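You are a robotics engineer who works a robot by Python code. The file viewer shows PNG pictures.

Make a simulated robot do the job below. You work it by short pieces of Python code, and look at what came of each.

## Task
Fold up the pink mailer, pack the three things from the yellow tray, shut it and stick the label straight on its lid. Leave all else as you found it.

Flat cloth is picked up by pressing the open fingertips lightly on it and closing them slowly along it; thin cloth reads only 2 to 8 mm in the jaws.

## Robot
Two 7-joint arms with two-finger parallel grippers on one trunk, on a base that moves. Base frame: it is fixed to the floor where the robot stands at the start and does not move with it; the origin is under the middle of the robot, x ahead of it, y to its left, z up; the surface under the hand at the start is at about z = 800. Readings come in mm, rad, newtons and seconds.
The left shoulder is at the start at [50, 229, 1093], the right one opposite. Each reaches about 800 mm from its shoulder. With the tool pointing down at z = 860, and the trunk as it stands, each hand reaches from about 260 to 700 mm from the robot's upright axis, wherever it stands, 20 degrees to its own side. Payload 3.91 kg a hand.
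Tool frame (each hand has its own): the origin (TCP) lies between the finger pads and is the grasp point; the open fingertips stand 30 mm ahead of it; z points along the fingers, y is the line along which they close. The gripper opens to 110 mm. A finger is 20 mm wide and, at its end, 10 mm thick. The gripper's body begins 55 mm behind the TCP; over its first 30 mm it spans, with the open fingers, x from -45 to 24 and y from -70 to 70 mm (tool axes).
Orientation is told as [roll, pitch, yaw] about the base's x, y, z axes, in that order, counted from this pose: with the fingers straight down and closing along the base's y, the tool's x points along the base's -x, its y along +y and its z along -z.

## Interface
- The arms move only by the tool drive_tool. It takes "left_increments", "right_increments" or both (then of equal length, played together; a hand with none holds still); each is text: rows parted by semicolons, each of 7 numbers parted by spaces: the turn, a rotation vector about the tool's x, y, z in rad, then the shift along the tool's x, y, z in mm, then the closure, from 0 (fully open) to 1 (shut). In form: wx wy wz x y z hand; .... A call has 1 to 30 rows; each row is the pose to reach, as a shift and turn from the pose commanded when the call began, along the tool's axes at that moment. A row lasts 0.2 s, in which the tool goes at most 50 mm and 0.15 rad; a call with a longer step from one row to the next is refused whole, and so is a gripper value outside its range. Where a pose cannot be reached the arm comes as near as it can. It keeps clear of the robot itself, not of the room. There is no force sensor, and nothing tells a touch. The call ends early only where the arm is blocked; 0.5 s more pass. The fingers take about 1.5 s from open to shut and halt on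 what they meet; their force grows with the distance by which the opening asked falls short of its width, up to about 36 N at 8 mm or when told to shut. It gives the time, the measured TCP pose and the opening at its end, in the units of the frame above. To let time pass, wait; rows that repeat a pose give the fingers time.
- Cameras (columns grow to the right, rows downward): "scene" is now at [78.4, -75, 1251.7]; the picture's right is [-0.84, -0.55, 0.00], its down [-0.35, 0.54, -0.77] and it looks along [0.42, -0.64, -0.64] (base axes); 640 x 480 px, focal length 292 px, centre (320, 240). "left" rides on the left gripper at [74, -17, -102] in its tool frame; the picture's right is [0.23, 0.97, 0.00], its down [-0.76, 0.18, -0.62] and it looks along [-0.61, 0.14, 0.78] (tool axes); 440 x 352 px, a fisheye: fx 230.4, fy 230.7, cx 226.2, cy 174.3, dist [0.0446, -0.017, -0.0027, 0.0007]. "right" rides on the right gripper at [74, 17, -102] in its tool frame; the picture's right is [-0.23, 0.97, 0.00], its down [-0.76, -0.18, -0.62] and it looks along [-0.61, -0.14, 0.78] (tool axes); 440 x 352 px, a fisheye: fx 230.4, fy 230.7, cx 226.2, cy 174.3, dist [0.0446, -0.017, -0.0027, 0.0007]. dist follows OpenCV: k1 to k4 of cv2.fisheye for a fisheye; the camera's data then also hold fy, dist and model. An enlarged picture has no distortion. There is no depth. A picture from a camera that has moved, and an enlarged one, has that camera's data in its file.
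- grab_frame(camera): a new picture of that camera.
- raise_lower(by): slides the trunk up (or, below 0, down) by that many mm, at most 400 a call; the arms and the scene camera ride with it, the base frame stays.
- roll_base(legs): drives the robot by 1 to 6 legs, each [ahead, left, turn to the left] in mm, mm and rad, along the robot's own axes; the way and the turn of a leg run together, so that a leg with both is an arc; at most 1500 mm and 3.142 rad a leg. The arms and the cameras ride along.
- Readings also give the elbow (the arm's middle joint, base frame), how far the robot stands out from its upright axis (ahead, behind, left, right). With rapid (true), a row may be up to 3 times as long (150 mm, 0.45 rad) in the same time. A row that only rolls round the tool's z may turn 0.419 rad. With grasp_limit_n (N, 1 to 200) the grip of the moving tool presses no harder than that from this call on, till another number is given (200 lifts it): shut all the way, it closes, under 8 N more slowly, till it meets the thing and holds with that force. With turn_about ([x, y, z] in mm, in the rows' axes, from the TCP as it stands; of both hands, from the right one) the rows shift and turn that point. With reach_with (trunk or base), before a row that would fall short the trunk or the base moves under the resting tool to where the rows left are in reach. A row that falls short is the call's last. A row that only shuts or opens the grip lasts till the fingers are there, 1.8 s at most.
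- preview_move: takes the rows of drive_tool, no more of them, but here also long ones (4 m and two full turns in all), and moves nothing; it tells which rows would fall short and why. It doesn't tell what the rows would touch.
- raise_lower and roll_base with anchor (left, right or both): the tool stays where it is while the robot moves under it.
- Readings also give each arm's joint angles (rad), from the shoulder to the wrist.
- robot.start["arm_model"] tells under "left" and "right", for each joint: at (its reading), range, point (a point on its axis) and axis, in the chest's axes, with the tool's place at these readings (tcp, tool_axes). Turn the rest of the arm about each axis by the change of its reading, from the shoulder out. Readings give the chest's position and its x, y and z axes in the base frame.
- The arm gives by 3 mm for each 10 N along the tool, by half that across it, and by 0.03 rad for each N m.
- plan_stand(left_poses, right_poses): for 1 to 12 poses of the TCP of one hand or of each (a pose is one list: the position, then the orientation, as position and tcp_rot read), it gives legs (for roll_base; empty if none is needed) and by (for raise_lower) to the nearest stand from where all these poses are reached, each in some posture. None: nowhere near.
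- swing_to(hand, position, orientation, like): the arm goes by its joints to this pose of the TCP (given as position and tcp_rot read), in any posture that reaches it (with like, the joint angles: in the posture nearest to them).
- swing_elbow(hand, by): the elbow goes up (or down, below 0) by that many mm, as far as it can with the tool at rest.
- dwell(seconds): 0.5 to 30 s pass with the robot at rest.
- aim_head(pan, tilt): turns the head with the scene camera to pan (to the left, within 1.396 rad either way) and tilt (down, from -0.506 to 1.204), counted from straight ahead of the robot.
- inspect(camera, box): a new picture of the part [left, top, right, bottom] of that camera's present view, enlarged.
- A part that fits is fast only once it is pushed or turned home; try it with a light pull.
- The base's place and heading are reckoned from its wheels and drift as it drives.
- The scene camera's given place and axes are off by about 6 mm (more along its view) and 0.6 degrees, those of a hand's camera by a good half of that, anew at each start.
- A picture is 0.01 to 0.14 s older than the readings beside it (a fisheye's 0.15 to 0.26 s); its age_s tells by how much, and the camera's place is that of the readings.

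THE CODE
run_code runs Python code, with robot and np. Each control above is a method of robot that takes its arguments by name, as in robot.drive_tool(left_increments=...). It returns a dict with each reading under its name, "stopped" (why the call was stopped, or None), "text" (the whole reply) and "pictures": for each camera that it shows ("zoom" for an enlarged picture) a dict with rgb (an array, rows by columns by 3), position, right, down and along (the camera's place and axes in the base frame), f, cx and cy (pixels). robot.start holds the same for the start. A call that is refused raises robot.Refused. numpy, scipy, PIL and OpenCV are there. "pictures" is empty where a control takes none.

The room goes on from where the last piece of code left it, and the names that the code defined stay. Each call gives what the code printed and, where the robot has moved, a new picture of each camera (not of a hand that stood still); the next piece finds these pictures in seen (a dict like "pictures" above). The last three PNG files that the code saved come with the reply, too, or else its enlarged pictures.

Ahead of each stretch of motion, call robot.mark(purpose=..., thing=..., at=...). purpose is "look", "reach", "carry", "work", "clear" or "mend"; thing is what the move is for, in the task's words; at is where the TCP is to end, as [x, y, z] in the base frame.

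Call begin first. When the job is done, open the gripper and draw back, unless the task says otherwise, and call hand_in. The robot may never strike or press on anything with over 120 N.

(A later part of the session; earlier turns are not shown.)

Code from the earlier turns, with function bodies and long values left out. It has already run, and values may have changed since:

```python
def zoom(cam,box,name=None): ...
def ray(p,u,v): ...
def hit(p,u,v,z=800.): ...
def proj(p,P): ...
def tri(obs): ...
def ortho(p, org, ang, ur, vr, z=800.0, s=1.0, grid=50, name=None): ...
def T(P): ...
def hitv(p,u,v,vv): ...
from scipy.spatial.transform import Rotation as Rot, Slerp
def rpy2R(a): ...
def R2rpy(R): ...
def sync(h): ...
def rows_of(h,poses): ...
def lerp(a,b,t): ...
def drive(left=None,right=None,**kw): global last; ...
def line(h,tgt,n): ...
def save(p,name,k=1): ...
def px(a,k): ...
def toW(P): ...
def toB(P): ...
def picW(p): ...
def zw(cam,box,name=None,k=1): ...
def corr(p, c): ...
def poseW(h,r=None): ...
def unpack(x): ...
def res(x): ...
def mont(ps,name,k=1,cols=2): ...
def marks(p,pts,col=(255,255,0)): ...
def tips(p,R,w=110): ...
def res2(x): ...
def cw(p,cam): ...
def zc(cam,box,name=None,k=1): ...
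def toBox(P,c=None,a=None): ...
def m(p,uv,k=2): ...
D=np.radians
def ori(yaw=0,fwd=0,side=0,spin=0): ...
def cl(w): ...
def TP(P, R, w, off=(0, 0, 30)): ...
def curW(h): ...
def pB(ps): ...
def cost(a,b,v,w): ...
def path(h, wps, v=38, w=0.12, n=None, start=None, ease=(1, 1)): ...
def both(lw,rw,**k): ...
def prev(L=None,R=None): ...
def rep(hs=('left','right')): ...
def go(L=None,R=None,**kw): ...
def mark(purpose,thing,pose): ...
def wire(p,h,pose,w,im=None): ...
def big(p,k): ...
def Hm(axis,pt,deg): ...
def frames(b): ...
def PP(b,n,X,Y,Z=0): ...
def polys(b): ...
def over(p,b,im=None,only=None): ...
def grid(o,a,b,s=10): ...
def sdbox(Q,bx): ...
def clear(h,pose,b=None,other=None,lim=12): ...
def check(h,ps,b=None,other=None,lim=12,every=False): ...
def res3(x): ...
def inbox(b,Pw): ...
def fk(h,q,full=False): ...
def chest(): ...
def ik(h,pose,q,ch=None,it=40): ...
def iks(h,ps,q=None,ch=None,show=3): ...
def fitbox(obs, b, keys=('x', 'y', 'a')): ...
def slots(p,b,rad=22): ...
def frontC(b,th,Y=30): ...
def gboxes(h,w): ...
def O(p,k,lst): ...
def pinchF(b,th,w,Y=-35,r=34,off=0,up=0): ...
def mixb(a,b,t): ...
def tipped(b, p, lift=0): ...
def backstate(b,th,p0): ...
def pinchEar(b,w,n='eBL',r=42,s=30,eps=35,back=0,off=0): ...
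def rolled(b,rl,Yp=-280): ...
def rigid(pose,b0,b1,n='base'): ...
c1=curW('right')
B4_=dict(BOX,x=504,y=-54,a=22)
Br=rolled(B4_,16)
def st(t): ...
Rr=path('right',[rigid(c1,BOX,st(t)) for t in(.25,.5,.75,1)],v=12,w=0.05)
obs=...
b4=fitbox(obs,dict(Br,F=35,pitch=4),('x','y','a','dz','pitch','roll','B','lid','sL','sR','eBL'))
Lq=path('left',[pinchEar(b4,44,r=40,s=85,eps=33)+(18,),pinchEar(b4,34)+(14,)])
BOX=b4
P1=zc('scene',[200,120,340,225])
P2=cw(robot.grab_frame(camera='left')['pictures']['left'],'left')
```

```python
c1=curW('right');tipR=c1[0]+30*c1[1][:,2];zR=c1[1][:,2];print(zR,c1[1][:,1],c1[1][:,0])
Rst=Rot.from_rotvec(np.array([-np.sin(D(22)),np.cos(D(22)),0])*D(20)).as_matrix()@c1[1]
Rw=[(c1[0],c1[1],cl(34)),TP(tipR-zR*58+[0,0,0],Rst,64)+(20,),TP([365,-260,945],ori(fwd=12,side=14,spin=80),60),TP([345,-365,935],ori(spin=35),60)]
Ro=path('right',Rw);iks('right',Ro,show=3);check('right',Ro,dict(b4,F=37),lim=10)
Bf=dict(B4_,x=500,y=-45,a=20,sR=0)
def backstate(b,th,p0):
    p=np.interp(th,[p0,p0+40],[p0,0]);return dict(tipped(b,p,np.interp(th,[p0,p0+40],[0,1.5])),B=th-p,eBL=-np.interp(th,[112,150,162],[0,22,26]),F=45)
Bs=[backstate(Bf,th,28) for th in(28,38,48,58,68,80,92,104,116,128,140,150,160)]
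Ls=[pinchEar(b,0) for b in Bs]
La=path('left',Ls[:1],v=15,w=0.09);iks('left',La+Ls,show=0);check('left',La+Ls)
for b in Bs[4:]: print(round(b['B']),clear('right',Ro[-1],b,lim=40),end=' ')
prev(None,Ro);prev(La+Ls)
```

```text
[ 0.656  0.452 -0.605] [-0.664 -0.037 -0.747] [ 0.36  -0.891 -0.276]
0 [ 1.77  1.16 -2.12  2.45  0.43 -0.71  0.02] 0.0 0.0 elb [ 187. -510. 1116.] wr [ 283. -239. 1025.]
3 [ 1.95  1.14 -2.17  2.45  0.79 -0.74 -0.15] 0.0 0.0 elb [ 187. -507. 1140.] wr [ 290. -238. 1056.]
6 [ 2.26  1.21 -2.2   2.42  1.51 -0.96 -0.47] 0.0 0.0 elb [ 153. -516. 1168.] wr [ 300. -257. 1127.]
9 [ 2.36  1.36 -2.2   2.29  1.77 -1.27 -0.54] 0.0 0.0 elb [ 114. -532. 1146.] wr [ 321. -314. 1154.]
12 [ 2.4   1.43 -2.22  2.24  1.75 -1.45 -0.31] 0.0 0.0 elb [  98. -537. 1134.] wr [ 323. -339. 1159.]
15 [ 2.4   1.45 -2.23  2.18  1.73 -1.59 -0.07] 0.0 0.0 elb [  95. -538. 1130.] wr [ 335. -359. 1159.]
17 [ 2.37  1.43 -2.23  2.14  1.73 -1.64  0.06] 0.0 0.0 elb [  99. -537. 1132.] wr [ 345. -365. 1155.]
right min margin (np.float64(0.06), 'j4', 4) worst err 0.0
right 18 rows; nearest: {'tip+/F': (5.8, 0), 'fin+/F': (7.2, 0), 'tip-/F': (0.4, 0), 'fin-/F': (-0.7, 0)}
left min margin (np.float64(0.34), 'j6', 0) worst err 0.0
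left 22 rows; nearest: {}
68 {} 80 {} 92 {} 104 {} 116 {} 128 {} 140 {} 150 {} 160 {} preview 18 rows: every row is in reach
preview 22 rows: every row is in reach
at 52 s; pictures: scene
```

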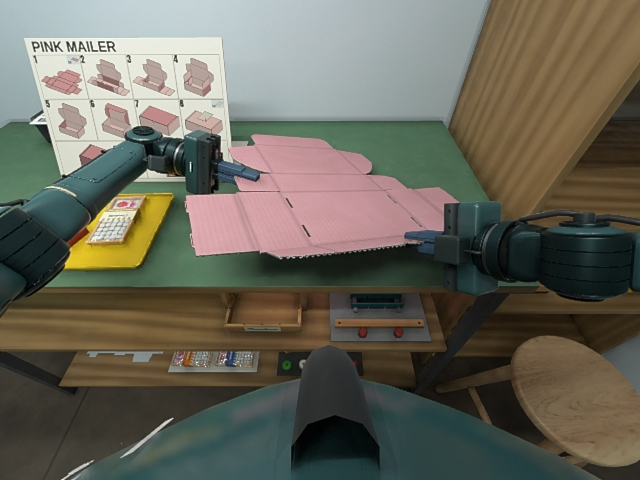

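```python
Ro=[(c1[0],c1[1],cl(36))]+path('right',Rw[1:],start=(c1[0],c1[1],cl(36)))
La=[curW('left')]*(len(Ro)-9)+path('left',Ls[:1],n=9)
mark('work','pink mailer back wall',La[-1]);go(La,Ro)
P1=zc('scene',[130,50,510,335]);save(over(big(P1,2),Bs[0]),'a.png')
```

```text
left tcp [544.6 156.1 901.3] tip [538.8 127.8 893.2] err [-0.6 -0.1 -0.6] rot err [ 0.001 -0.002  0.001] w 2.1 q [1.049, 0.581, -0.974, 0.925, 2.356, -1.541, -0.449] elbow [287. 385. 976.]
right tcp [ 345.9 -365.1  964.8] tip [ 346.  -365.   934.8] err [ 0.9 -0.1 -0.2] rot err [ 0.003 -0.001 -0.004] w 60.6 q [2.272, 1.445, -2.122, 2.135, 1.717, -1.648, 0.065] elbow [ 100. -538. 1126.]
clock 55.8 chest [  -1.1   -3.  1099.3]
at 56 s; pictures: scene, right, left, a.png
```

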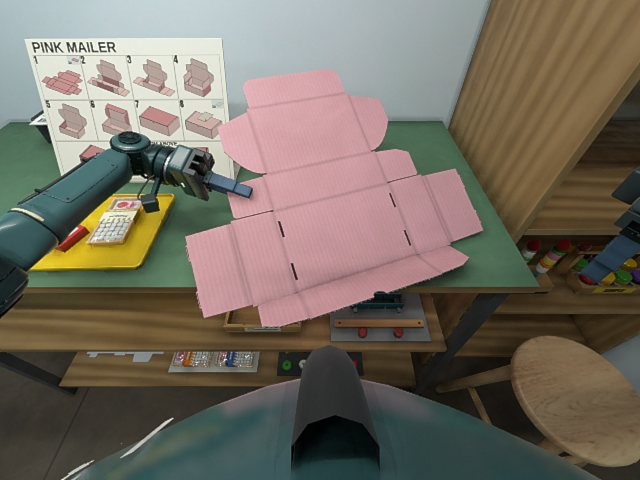

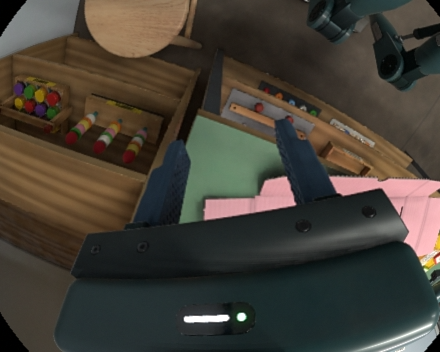

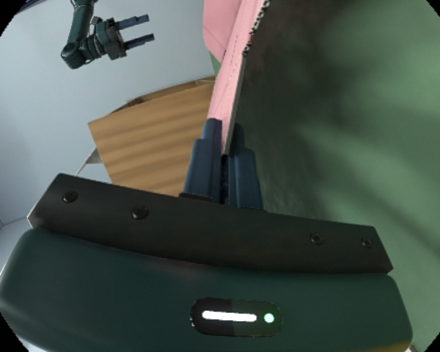

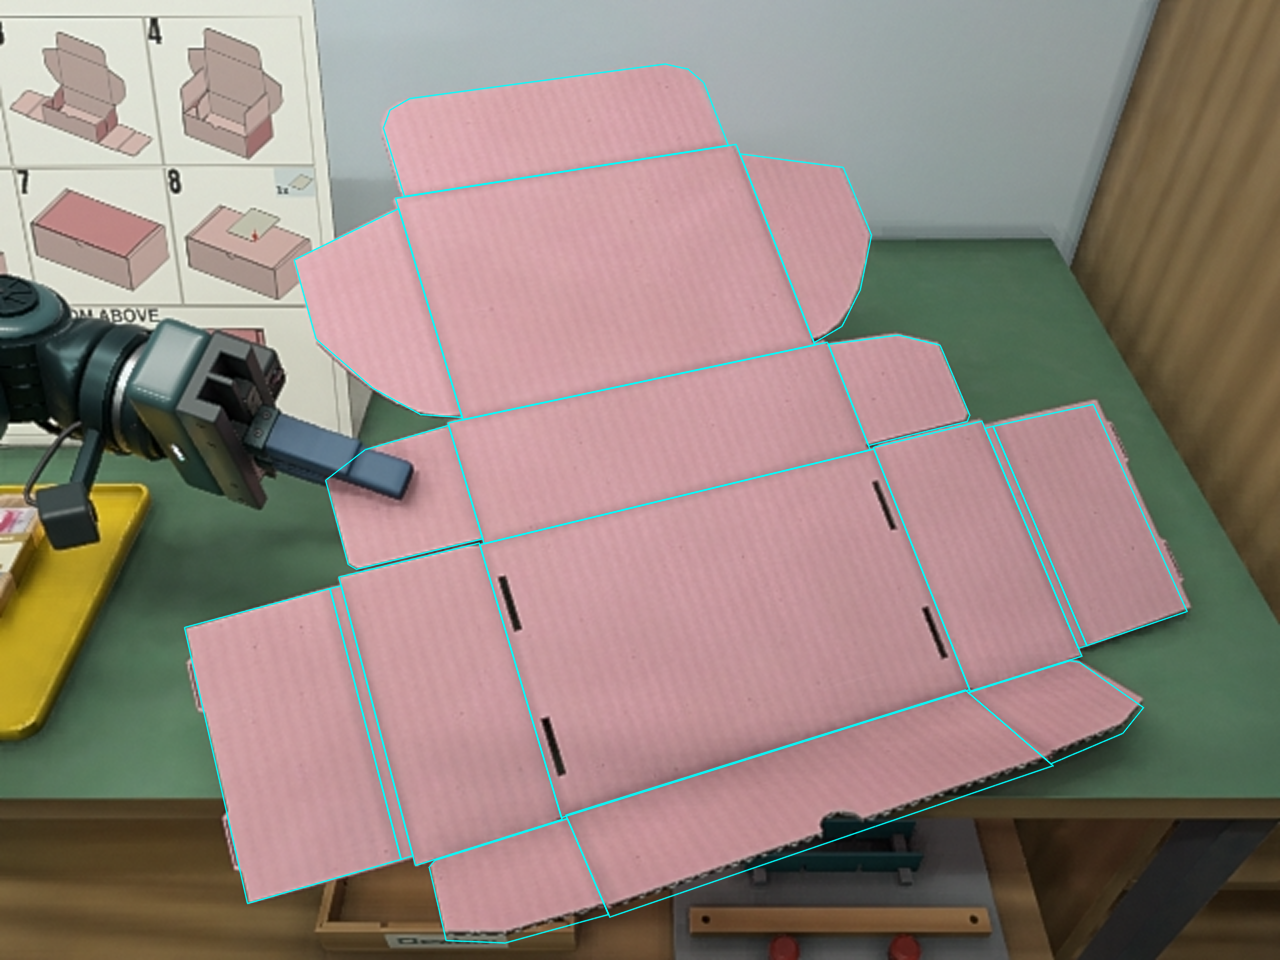

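```python
Lf=path('left',Ls[1:],v=20,w=0.105)
mark('work','pink mailer back wall',Lf[-1]);go(Lf)
P1=zc('scene',[130,120,510,405]);save(over(big(P1,2),dict(Bs[-1],F=50)),'a.png')
```

```text
left tcp [471.5 123.3 850.9] tip [490.7 106.2 835.4] err [1.3 0.2 4.7] rot err [-0.028  0.011 -0.004] w 7.6 q [0.716, 0.988, -1.101, 2.107, 0.613, -0.59, -0.953] elbow [174. 476. 964.]
clock 61.2 chest [  -1.8   -1.2 1097.7]
at 61 s; pictures: scene, left, a.png
```

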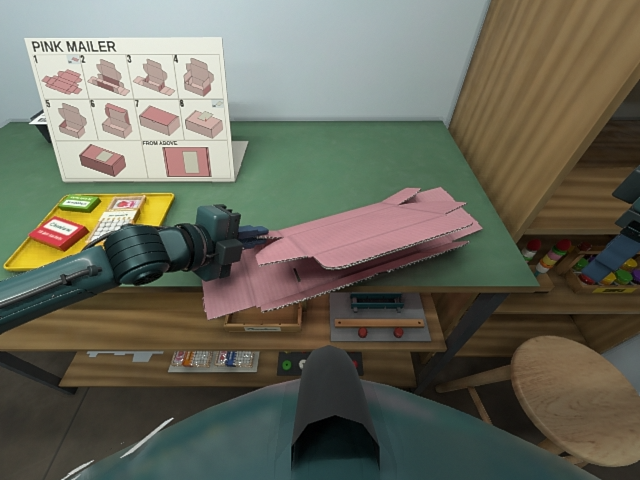

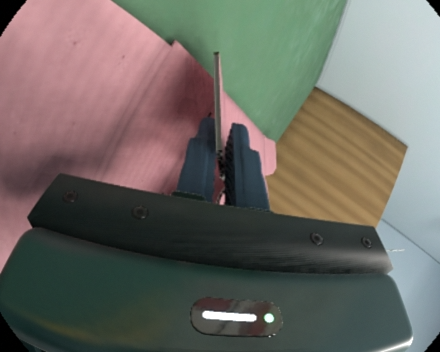

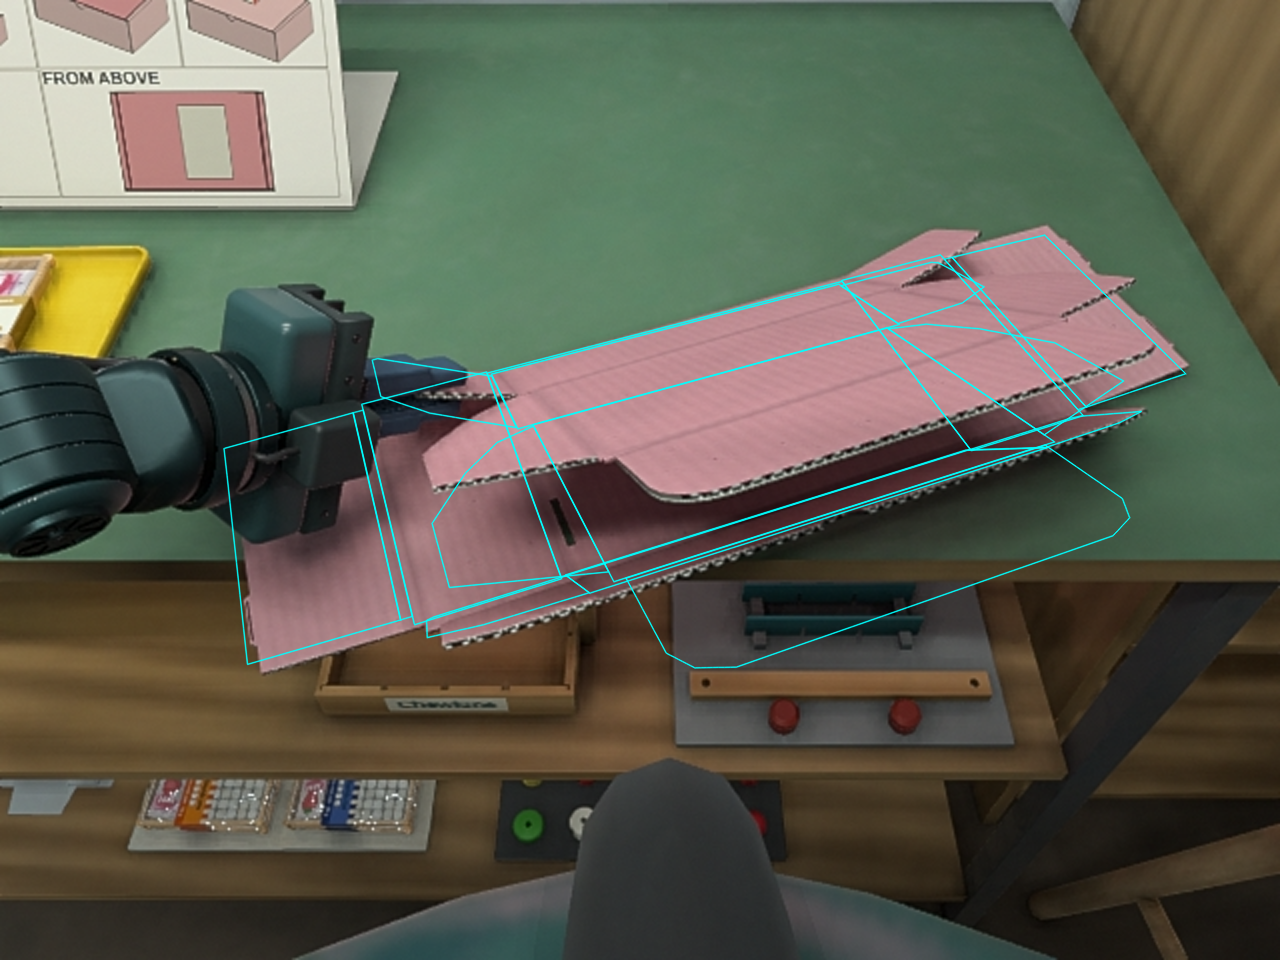

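```python
P2=zc('scene',[235,205,325,272],'b.png',2)
P3=zc('scene',[380,175,500,265],'c.png',2)
P4=zc('left',[130,20,310,220],'a.png',2)
```

```text
at 62 s; pictures: b.png, c.png, a.png
```

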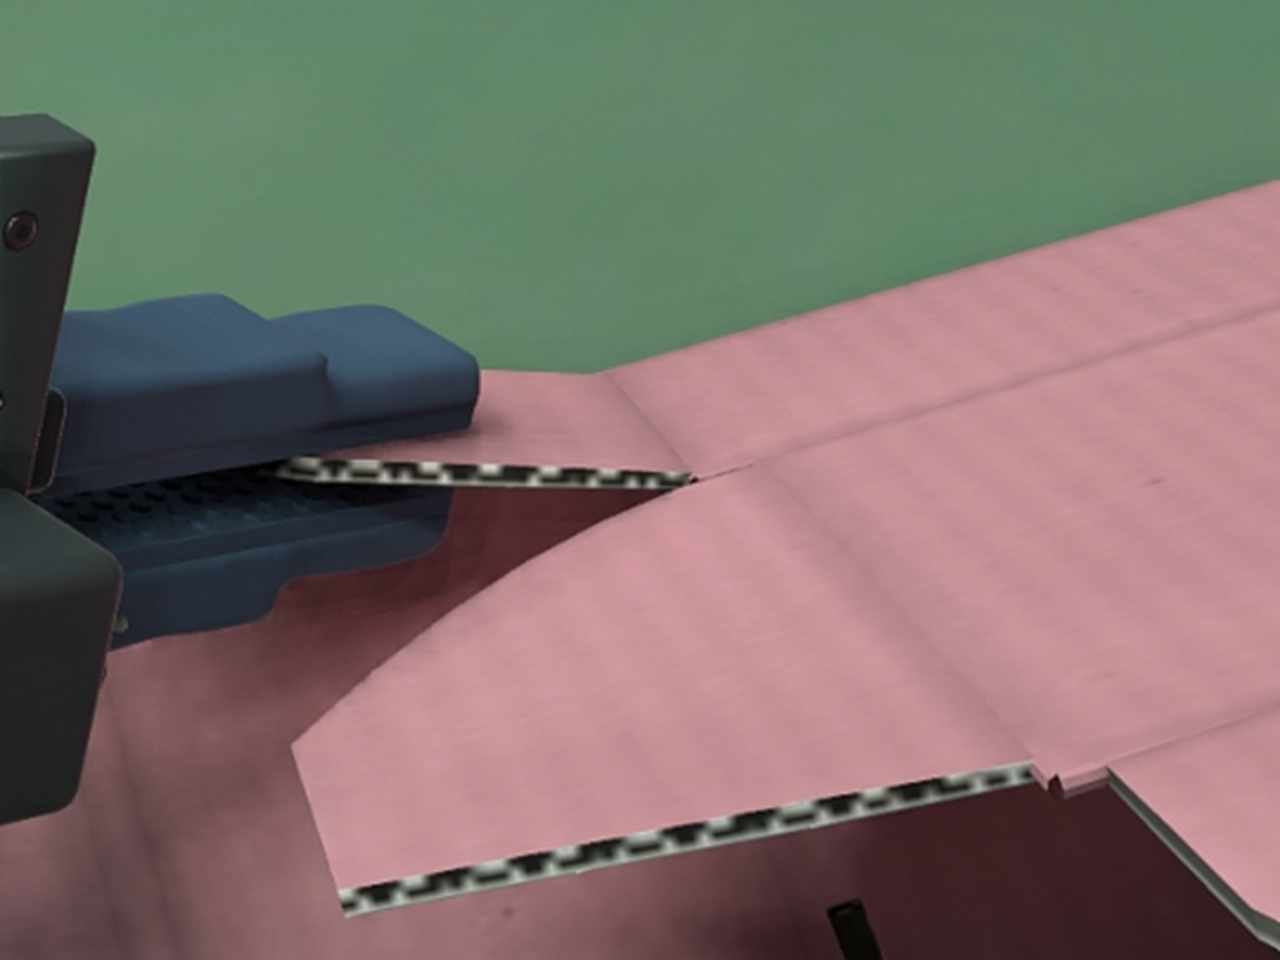

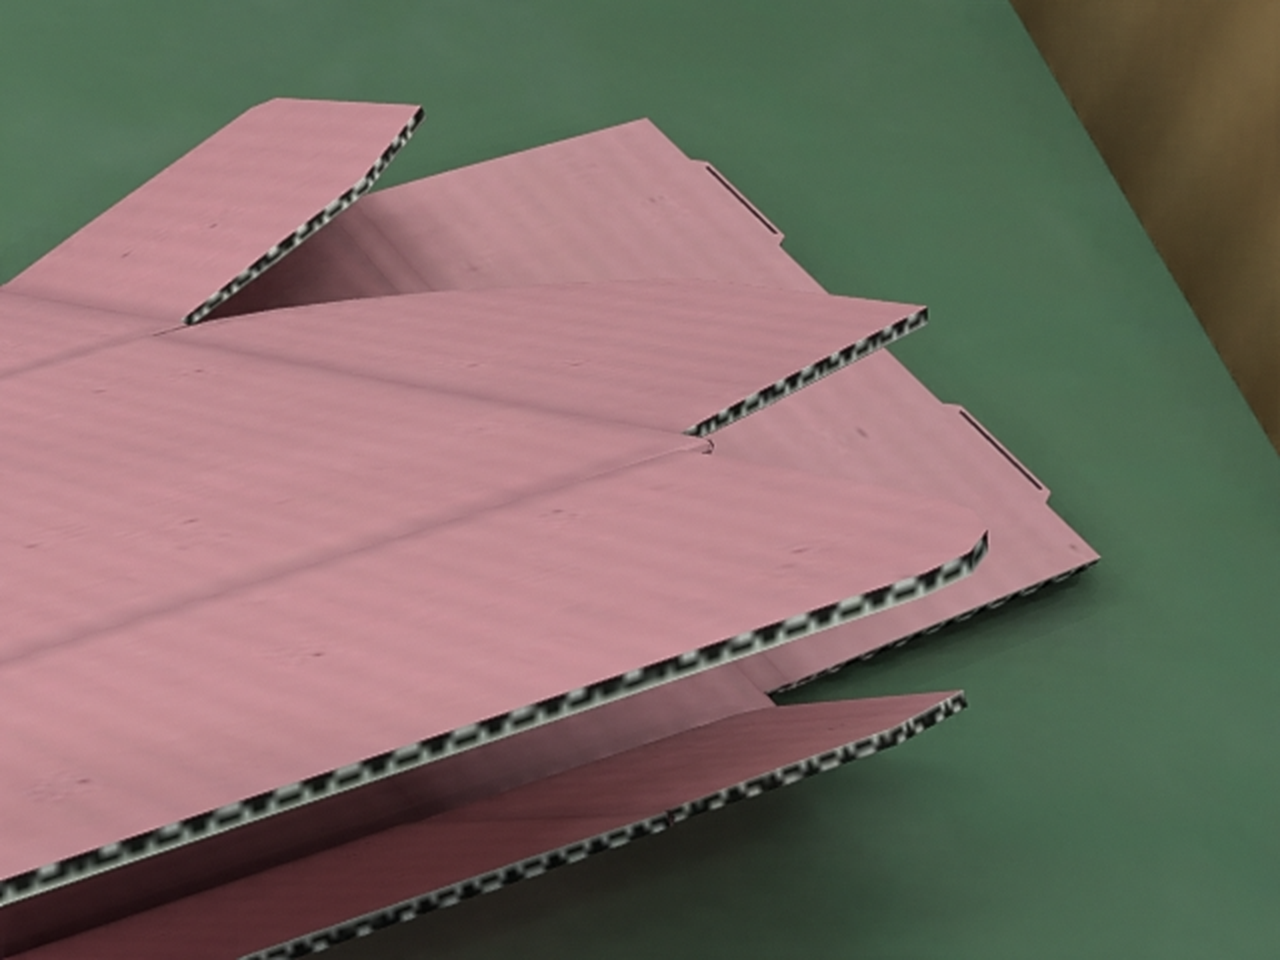

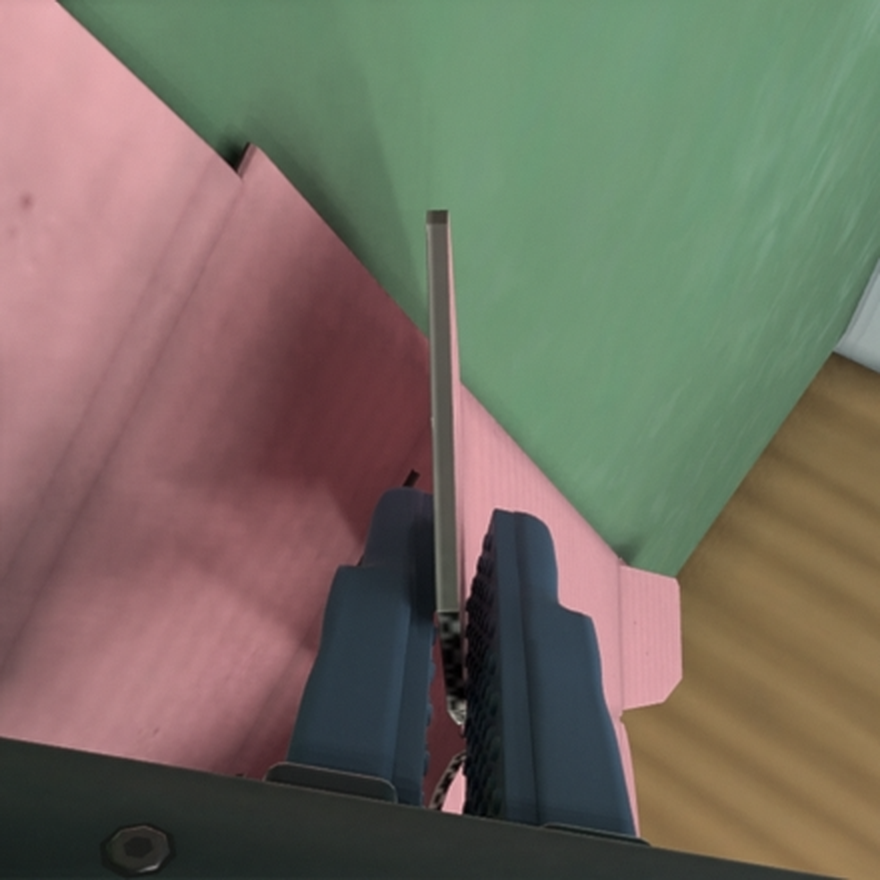

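```python
def O3(p,k,lst): return [(p,px(uv,k),n,X,Y) for uv,n,X,Y in lst]
obs=O(P1,2,[((562,522),'base',-40.6,114.7),((261,671),'rL',-71,276),((444,646),'eFL',-133.3,190.6)])
obs+=O(P3,2,[((646,118),'rR',71,-276),((1100,557),'rR',-71,-276),((962,691),'eFR',-133.3,-190.6),((928,318),'wR',270,-176),((424,114),'eBR',133.3,-190.6),((712,450),'lid',300,-110),((190,328),'B',151,-119)])
obs+=O(P2,2,[((345,915),'wL',270,176),((1052,795),'lid',300,110),((694,487),'B',151,119)])
obs+=O(P4,2,[((256,147),'sL',78,197),((427,222),'eBL',83,190.6),((437,612),'eBL',133.3,190.6)])
b5=fitbox(obs,dict(Bs[-1],F=50,B=145,eBR=-20,pitch=0,roll=0),('x','y','a','dz','pitch','roll','B','lid','F','eBL','eBR','sL','sR'))
print(clear('left',poseW('left')+(cl(7.6),),b5));save(over(big(P1,2),b5),'a.png')
```

```text
{'x': 499.2, 'y': -48.9, 'a': 21.1, 'dz': 3.9, 'pitch': -1.2, 'roll': -0.6, 'B': 145.9, 'lid': -0.6, 'F': 50.9, 'eBL': -17.3, 'eBR': -19.6, 'sL': 0.8, 'sR': 0.5} resid [ 0.3 -0.2 -0.   0.9 -0.4 -0.1 -0.1 -0.3 -0.1  0.2  0.9 -0.1 -0.8 -0.2  0.6 -0.3 -1.   0.7  0.2  0.3  0.  -0.7  1.  -0.2 -0.6  0.2  0.4  1.   0.2
 -1.2 -0.3  0.1]
{'tip+/eBL': 1.0, 'fin+/eBL': 0.7, 'tip-/eBL': 1.6, 'fin-/eBL': 1.5}
at 62 s; pictures: a.png
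```

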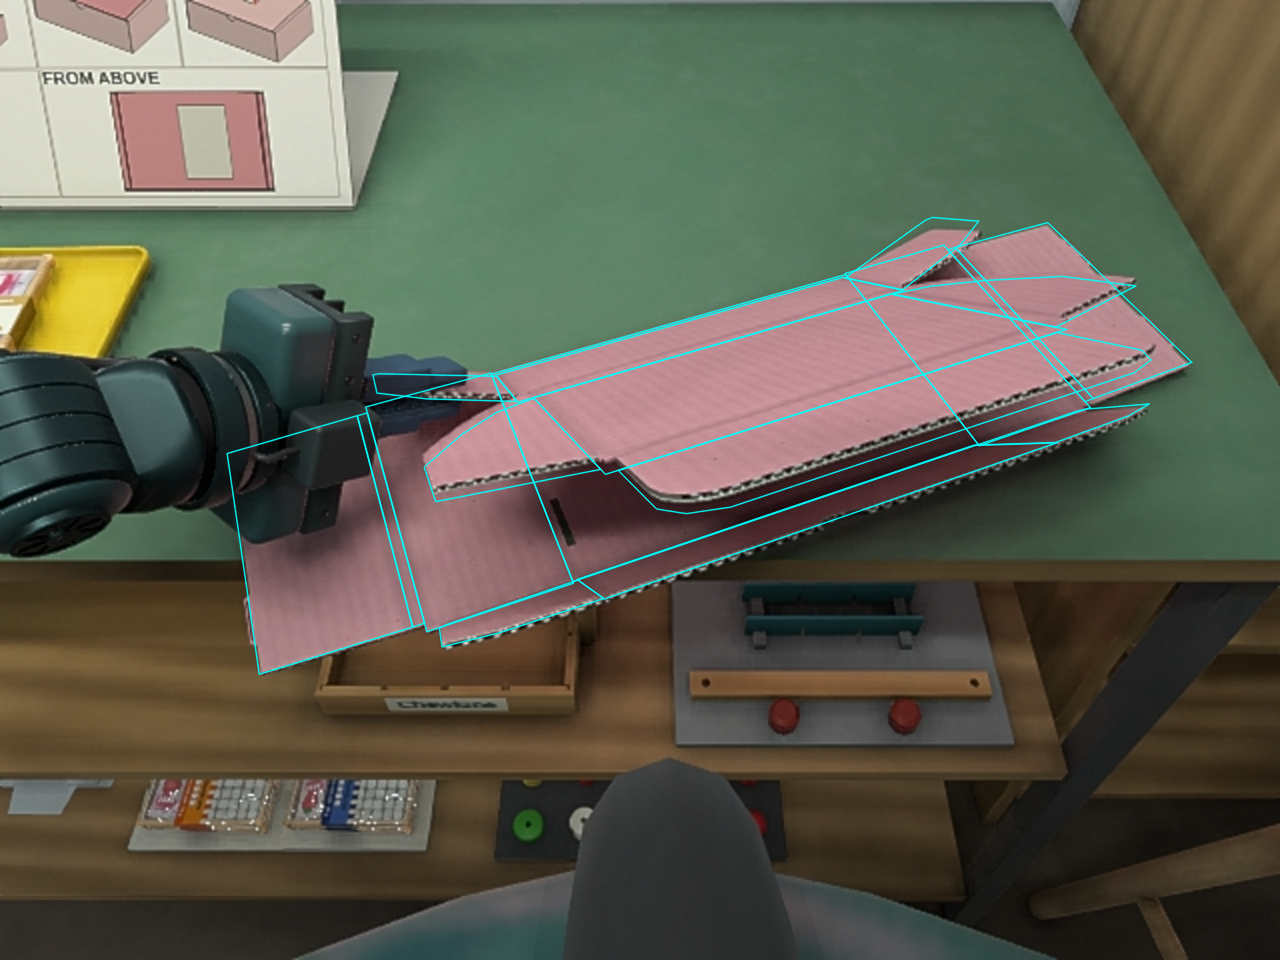

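```python
def bs(th,e): return dict(backstate(Bf,th,28),eBL=e,F=51)
Lb=path('left',[pinchEar(bs(152,-17),0),pinchEar(bs(143,-13),0)],n=6,ease=(0,0))
Lb+=path('left',[pinchEar(bs(128,-6),0),pinchEar(bs(110,0),0),pinchEar(bs(88,0),0)],w=0.125,start=Lb[-1],ease=(0,1))
Lb+=[pinchEar(bs(88,0),40)]
print(len(Lb));mark('work','pink mailer back wall',Lb[-1]);go(Lb)
P1=zc('scene',[150,50,510,320]);save(over(big(P1,2),bs(88,0)),'a.png')
```

```text
16
left tcp [516.9 143.5 861.8] tip [524.7 120.3 844.5] err [ 1.6 -1.7 -1.1] rot err [ 0.004 -0.002 -0.002] w 40.5 q [0.89, 0.89, -1.031, 1.653, 1.834, -0.841, -0.826] elbow [217. 457. 974.]
clock 66.3 chest [  -1.3   -1.4 1097.8]
at 66 s; pictures: scene, left, a.png
```

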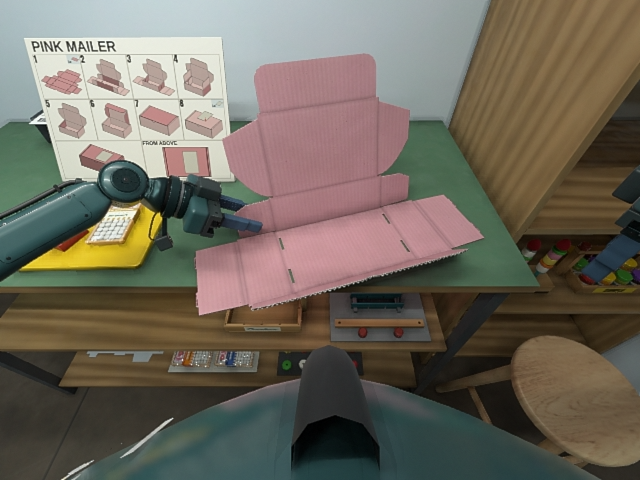

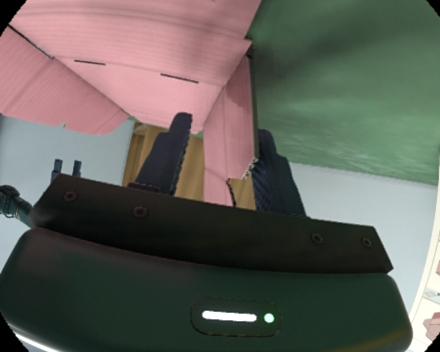

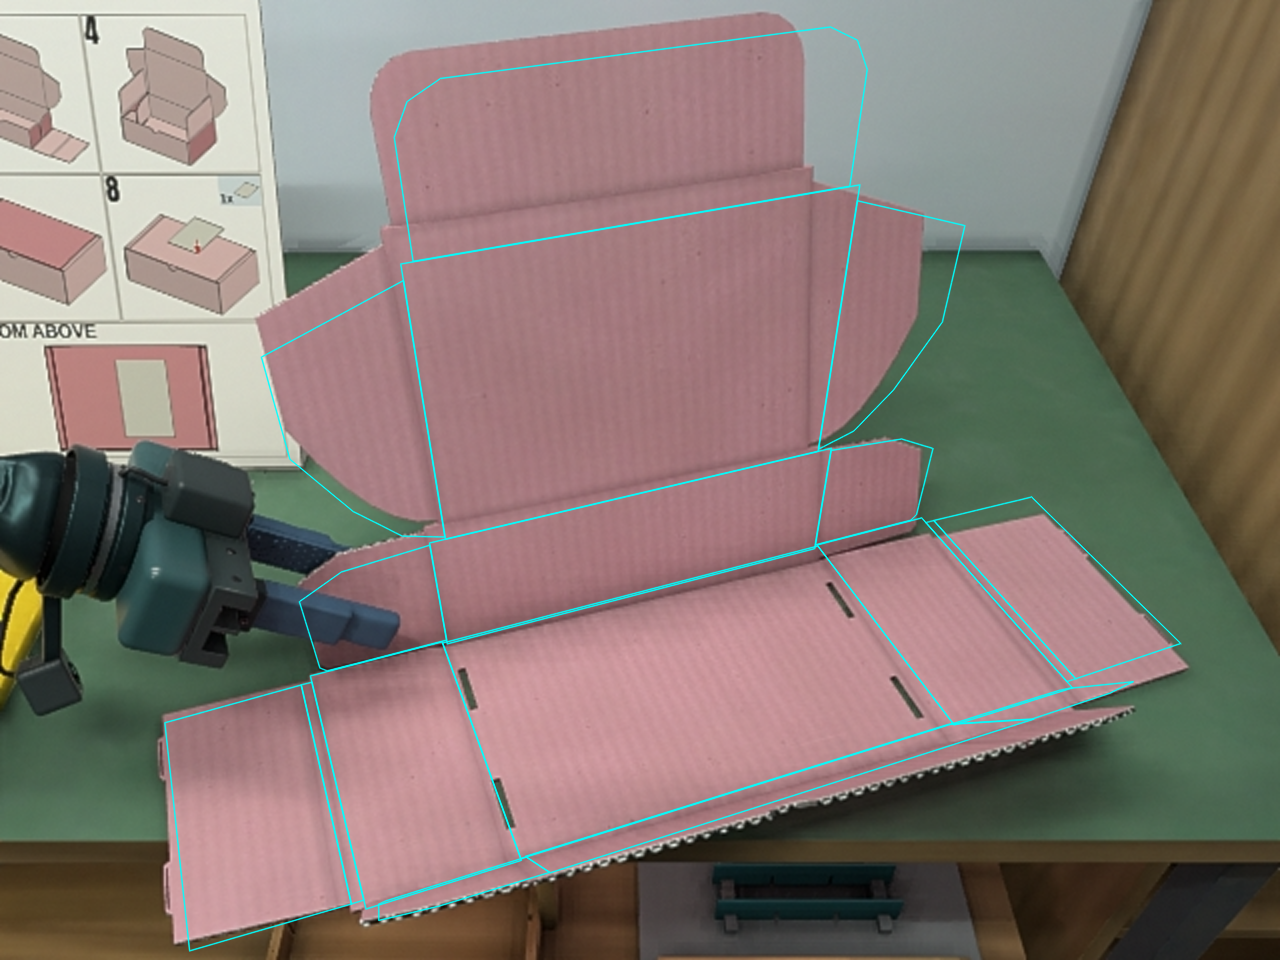

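```python
P2=cw(robot.grab_frame(camera='left')['pictures']['left'],'left')
obs=O(P1,2,[((468,689),'base',40.6,114.7),((504,803),'base',-40.6,114.7),((840,599),'base',40.6,-114.7),((907,697),'base',-40.6,-114.7),((163,715),'rL',71,276),((174,942),'rL',-71,276),((1045,515),'rR',71,-276),((1188,667),'rR',-71,-276),((359,920),'eFL',-133.3,190.6),((1133,707),'eFR',-133.3,-190.6),
((256,318),'wL',270,176),((286,432),'wL',218,176),((924,215),'wR',270,-176),((917,317),'wR',218,-176),((381,227),'lid',300,110),((814,166),'lid',300,-110),((300,581),'eBL',133.3,190.6),((920,447),'eBR',133.3,-190.6)])
b6=fitbox(obs,dict(Bf,B=75,F=51,dz=0),('x','y','a','dz','B','lid','F','eBL','eBR'))
print(clear('left',poseW('left')+(cl(40.5),),b6));save(over(big(P2,2.5),b6),'a.png')
```

```text
{'x': 493.3, 'y': -43.3, 'a': 17.6, 'dz': 0.4, 'B': 76.3, 'lid': -5.1, 'F': 51.5, 'eBL': -6.3, 'eBR': -10.2} resid [-0.5 -1.1 -0.9 -0.6  0.3 -0.1 -0.3 -0.4  1.1  0.4  0.9  0.6 -0.5 -0.2  0.4  1.  -0.2  0.3  0.5 -0.4 -0.   0.8 -0.9 -2.1  0.2 -0.5  1.5 -1.6  0.8
  1.9 -1.1  1.6 -1.7 -0.1 -0.1  0.1]
{'tip+/eBL': 2.8, 'fin+/eBL': 0.4}
at 66 s; pictures: a.png
```

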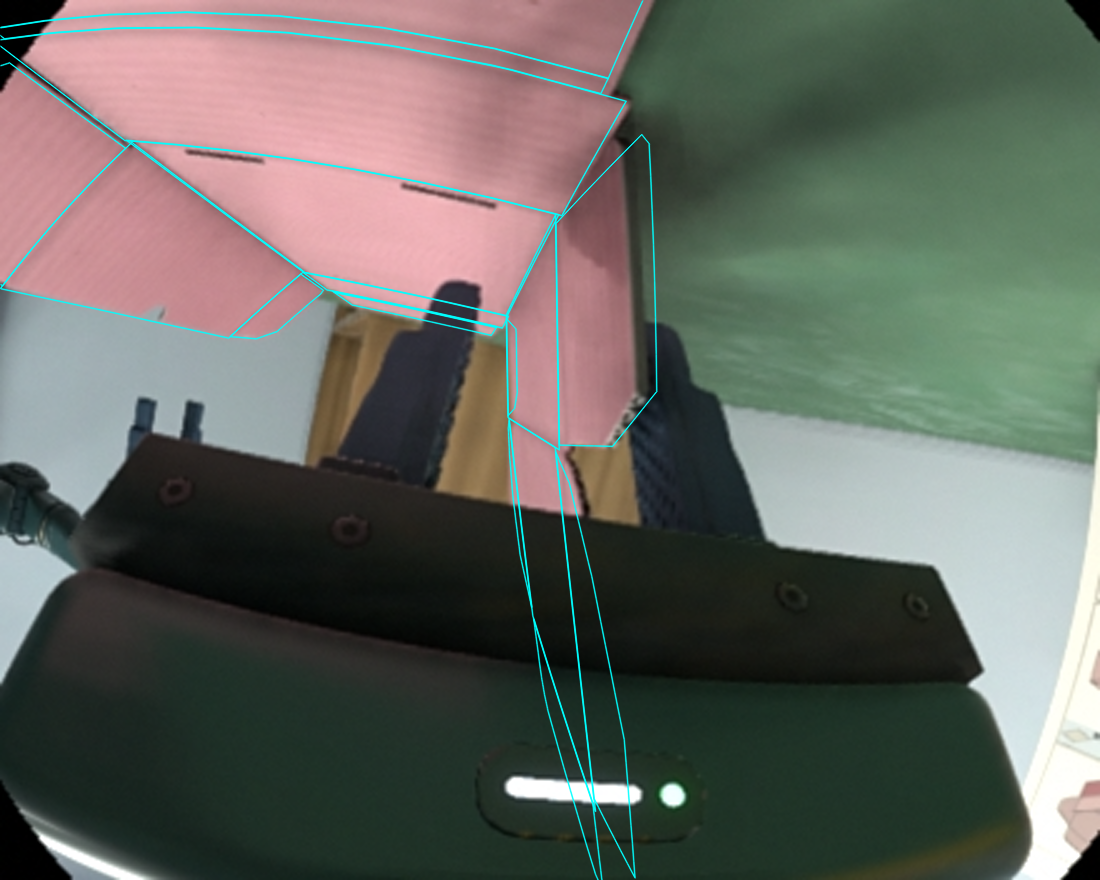

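```python
BOX=dict(b6,dz=0,pitch=0,roll=0)
def oB(b,side=0,fwd=0,spin=0,yaw=0): return ori(yaw=b['a']+yaw,fwd=fwd,side=side,spin=spin)
TIPV=np.array([[x,y,z] for x in(-10,10) for y,z in((-7,30),(7,30),(-10,26),(10,26))],float)
def touch(b,n,X,Y,R,gap=0,face=-1):
    # closed fingertips against the outer (face=-1) or inner (+1) face of panel n at (X,Y)
    M=frames(b)[n];N=face*M[:3,2];P=(M@[X,Y,-1.2,1])[:3]+N*(1.5+gap)
    V=(TIPV-[0,0,30])@R.T;return TP(P-N*(V@N).min(),R,0)
def earpose(b,n,e,R,r=22,s=54,gap=0):
    sx=1 if n[1]=='B' else -1;sy=1 if n[2]=='L' else -1
    return touch(dict(b,**{n:e}),n,sx*(77+r),sy*(119+s),R,gap)
c0=curW('left');t0=c0[0]+30*c0[1][:,2]
Lw=[TP(t0-c0[1][:,2]*52+PP(BOX,'base',8,0)-PP(BOX,'base',0,0),c0[1],34)+(18,),TP(PP(BOX,'base',108,205,62),oB(BOX,side=-56,spin=-45),0),earpose(BOX,'eBL',-6,oB(BOX,side=-55),r=26,gap=10)+(20,)]
Rw=[pinchF(BOX,74,44,Y=-110,r=150,off=-30),pinchF(BOX,58,36,Y=-45,r=88,off=-6)+(25,),pinchF(BOX,55,30,Y=-45,r=30,off=-2)+(15,)]
L,R=both(Lw,Rw);check('left',L,BOX,R);check('right',R,BOX);iks('left',L,show=4);iks('right',R,show=0);prev(L,R)
Bh=dict(BOX,F=75)
es=[(10,-55),(35,-52),(60,-46),(85,-40),(110,-35),(128,-32),(140,-30)]
Le=[earpose(Bh,'eBL',e,oB(BOX,side=s)) for e,s in es]
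for (e,s),l in zip(es,Le): print(e,inbox(BOX,l[0]+30*l[1][:,2]).round(0),clear('left',l,dict(Bh,eBL=e),pinchF(BOX,75,0,Y=-45,r=30)))
iks('left',L+Le,show=0)
```

```text
left 20 rows; nearest: {'tip+/eBL': (0.1, 0), 'fin+/eBL': (-0.1, 0), 'tip-/eBL': (2.8, 15), 'fin-/eBL': (2.5, 18), 'tip+/table': (11.0, 19)}
right 20 rows; nearest: {'tip+/table': (9.7, 19)}
0 [ 0.89  0.92 -1.02  1.67  1.85 -0.85 -0.82] 0.0 0.0 elb [212. 464. 979.] wr [464. 300. 978.]
4 [ 0.9   1.01 -0.97  1.67  1.96 -0.92 -0.8 ] 0.0 0.0 elb [195. 481. 995.] wr [ 461.  340. 1001.]
8 [ 0.92  1.   -1.    1.6   2.03 -0.94 -0.49] 0.0 0.0 elb [199. 480. 997.] wr [472. 355. 994.]
12 [ 0.95  0.98 -1.05  1.54  2.06 -0.94 -0.15] 0.0 0.0 elb [206. 476. 997.] wr [482. 357. 984.]
16 [ 0.97  0.93 -1.12  1.49  2.06 -0.89  0.22] 0.0 0.0 elb [217. 466. 993.] wr [489. 341. 964.]
19 [ 0.98  0.89 -1.17  1.47  2.05 -0.84  0.46] 0.0 0.0 elb [227. 457. 987.] wr [494. 324. 947.]
left min margin (np.float64(0.8), 'j5', 15) worst err 0.0
right min margin (np.float64(0.04), 'j4', 15) worst err 0.0
preview 20 rows: every row is in reach
10 [ 87. 175.  19.] {'tip+/eBL': 4.8, 'fin+/eBL': 5.4, 'tip-/eBL': 1.9, 'fin-/eBL': -0.1}
35 [ 63. 171.  25.] {'tip+/eBL': 5.9, 'tip-/eBL': 1.1, 'fin-/eBL': 5.3}
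60 [ 42. 156.  30.] {'tip+/eBL': 7.3, 'tip-/eBL': 0.9, 'fin-/eBL': 9.0}
85 [ 31. 132.  33.] {'tip+/eBL': 7.6, 'tip-/eBL': 0.4, 'fin-/eBL': 10.7}
110 [ 29. 110.  33.] {'tip+/eBL': 7.1, 'tip-/eBL': 1.4, 'fin-/eBL': 10.4}
128 [34. 95. 32.] {'tip+/eBL': 6.3, 'tip-/eBL': 1.9, 'fin-/eBL': 9.6}
140 [39. 86. 31.] {'tip+/eBL': 5.8, 'tip-/eBL': 1.2, 'fin-/eBL': 9.2}
left min margin (np.float64(0.68), 'j4', 23) worst err 0.0
at 66 s; pictures: scene
```

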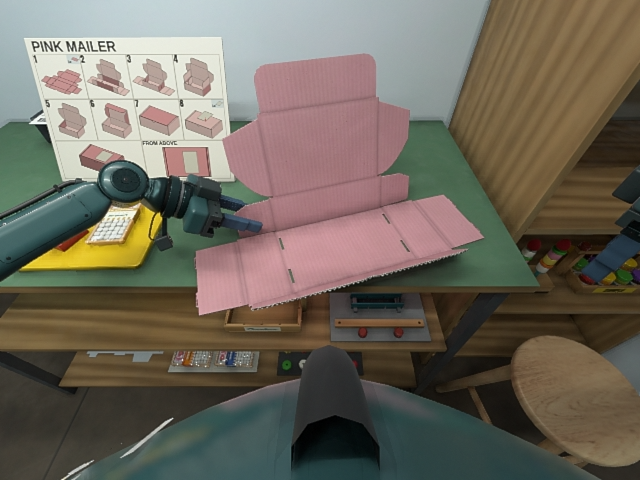

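```python
Lw=[TP(t0-c0[1][:,2]*56+PP(BOX,'base',12,0)-PP(BOX,'base',0,0),c0[1],34)+(18,),TP(PP(BOX,'base',122,208,60),oB(BOX,side=-56,spin=-45),0),earpose(BOX,'eBL',-8,oB(BOX,side=-55),r=32,gap=16)+(20,)]
L,R=both(Lw,Rw);check('left',L,BOX,R)
mark('reach','pink mailer front wall and back ear',R[-1]);go(L,R)
P1=zc('scene',[150,50,510,320]);save(over(big(P1,2),BOX),'a.png')
P2=cw(robot.grab_frame(camera='right')['pictures']['right'],'right');save(over(big(P2,2),BOX),'b.png')
```

```text
left 20 rows; nearest: {'tip+/eBL': (0.6, 0), 'fin+/eBL': (0.2, 0), 'fin-/eBL': (11.3, 19)}
left tcp [550.2 176.8 841.6] tip [557.6 153.3 824.4] err [ 0.5 -0.2 -0.2] rot err [-0.     0.001  0.001] w 0.1 q [0.991, 0.869, -1.161, 1.431, 2.053, -0.867, 0.456] elbow [230. 452. 989.]
right tcp [ 399.7 -123.7  849.8] tip [ 416.1 -118.5  825.2] err [ 0.5 -3.3 -0. ] rot err [-0.001 -0.001  0.   ] w 30.6 q [1.763, 0.744, -2.159, 2.346, 0.66, -1.077, 0.045] elbow [ 287. -428. 1131.]
clock 70.8 chest [  -1.3   -1.4 1097.7]
at 71 s; pictures: scene, right, left, a.png, b.png
```

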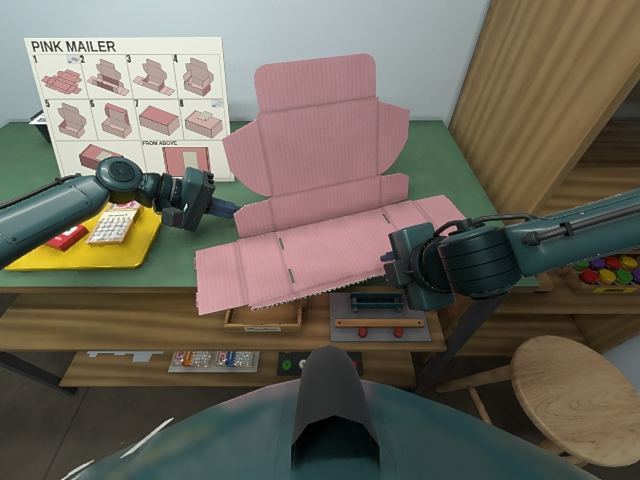

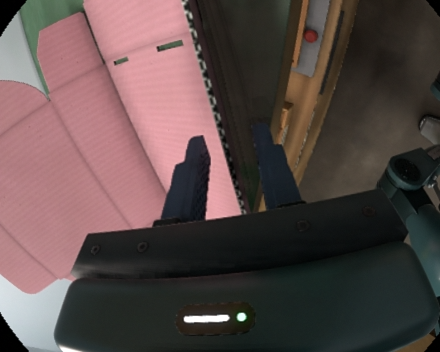

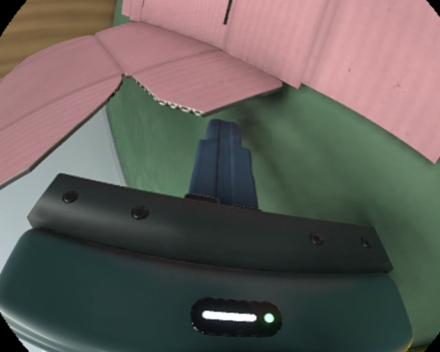

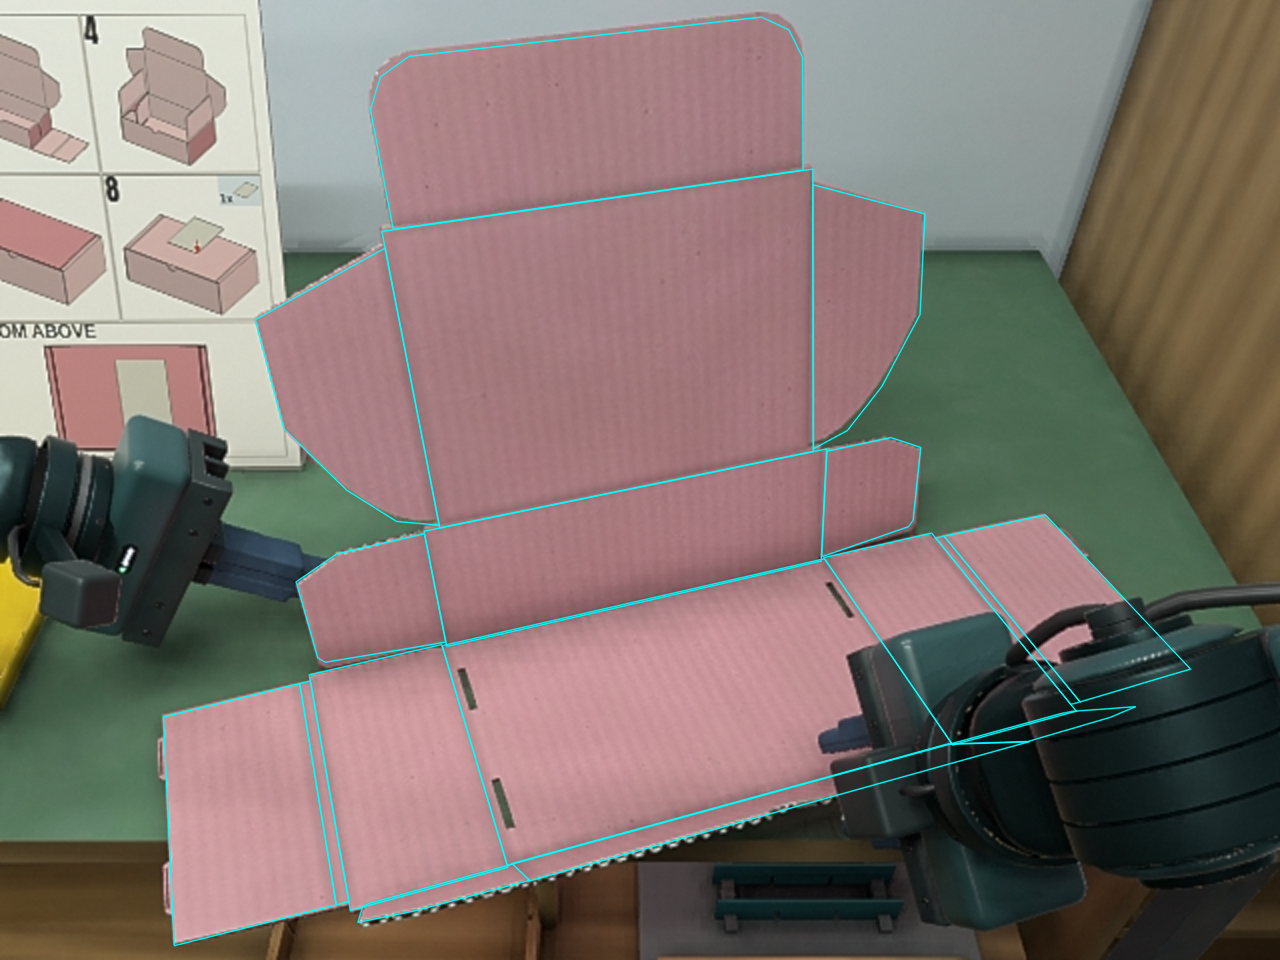

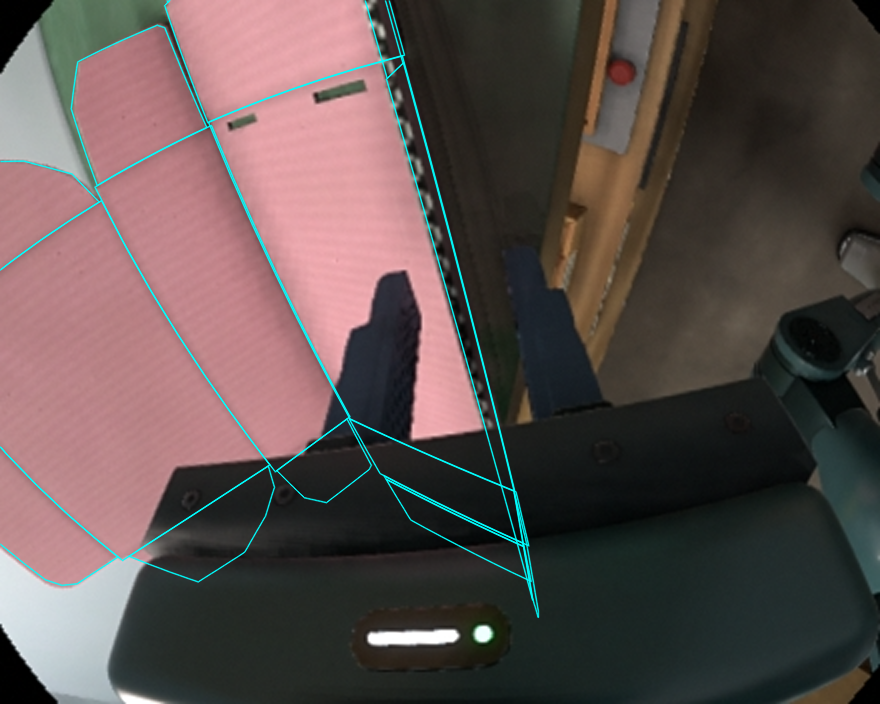

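```python
def pF(th,w=0,up=0): return pinchF(BOX,th,w,Y=-45,r=30,up=up)
R1=[pF(55,12),pF(55),pF(55),pF(55)]+path('right',[pF(65),pF(76)],w=0.11,start=pF(55))
mark('work','pink mailer front wall',R1[-1]);go(R=R1)
BOX['F']=76
Le=path('left',[earpose(BOX,'eBL',e,oB(BOX,side=s),r=r_) for (e,s),r_ in zip(es,(28,25,22,22,22,22,22))],v=15)
mark('work','pink mailer left back ear',Le[-1]);go(Le)
P1=zc('scene',[150,50,510,320]);save(over(big(P1,2),dict(BOX,eBL=140)),'a.png')
```

```text
right tcp [ 417.6 -114.9  860.6] tip [ 424.8 -112.7  831.6] err [-2.1 -1.1  0.6] rot err [ 0.003 -0.009 -0.001] w 2.5 q [1.878, 0.607, -2.112, 2.073, 1.368, -1.03, -0.37] elbow [ 304. -393. 1173.]
clock 73.8 chest [  -1.6   -1.6 1099.2]
left tcp [500.5  64.3 861. ] tip [504.9  50.  835. ] err [ 0.4 -0.2  0.9] rot err [ 0.001  0.003 -0.   ] w 0.1 q [1.295, 0.653, -1.433, 1.686, 1.492, -1.059, 1.29] elbow [ 294.  399. 1032.]
clock 76.7 chest [  -1.4   -2.4 1097.7]
at 77 s; pictures: scene, right, left, a.png
```

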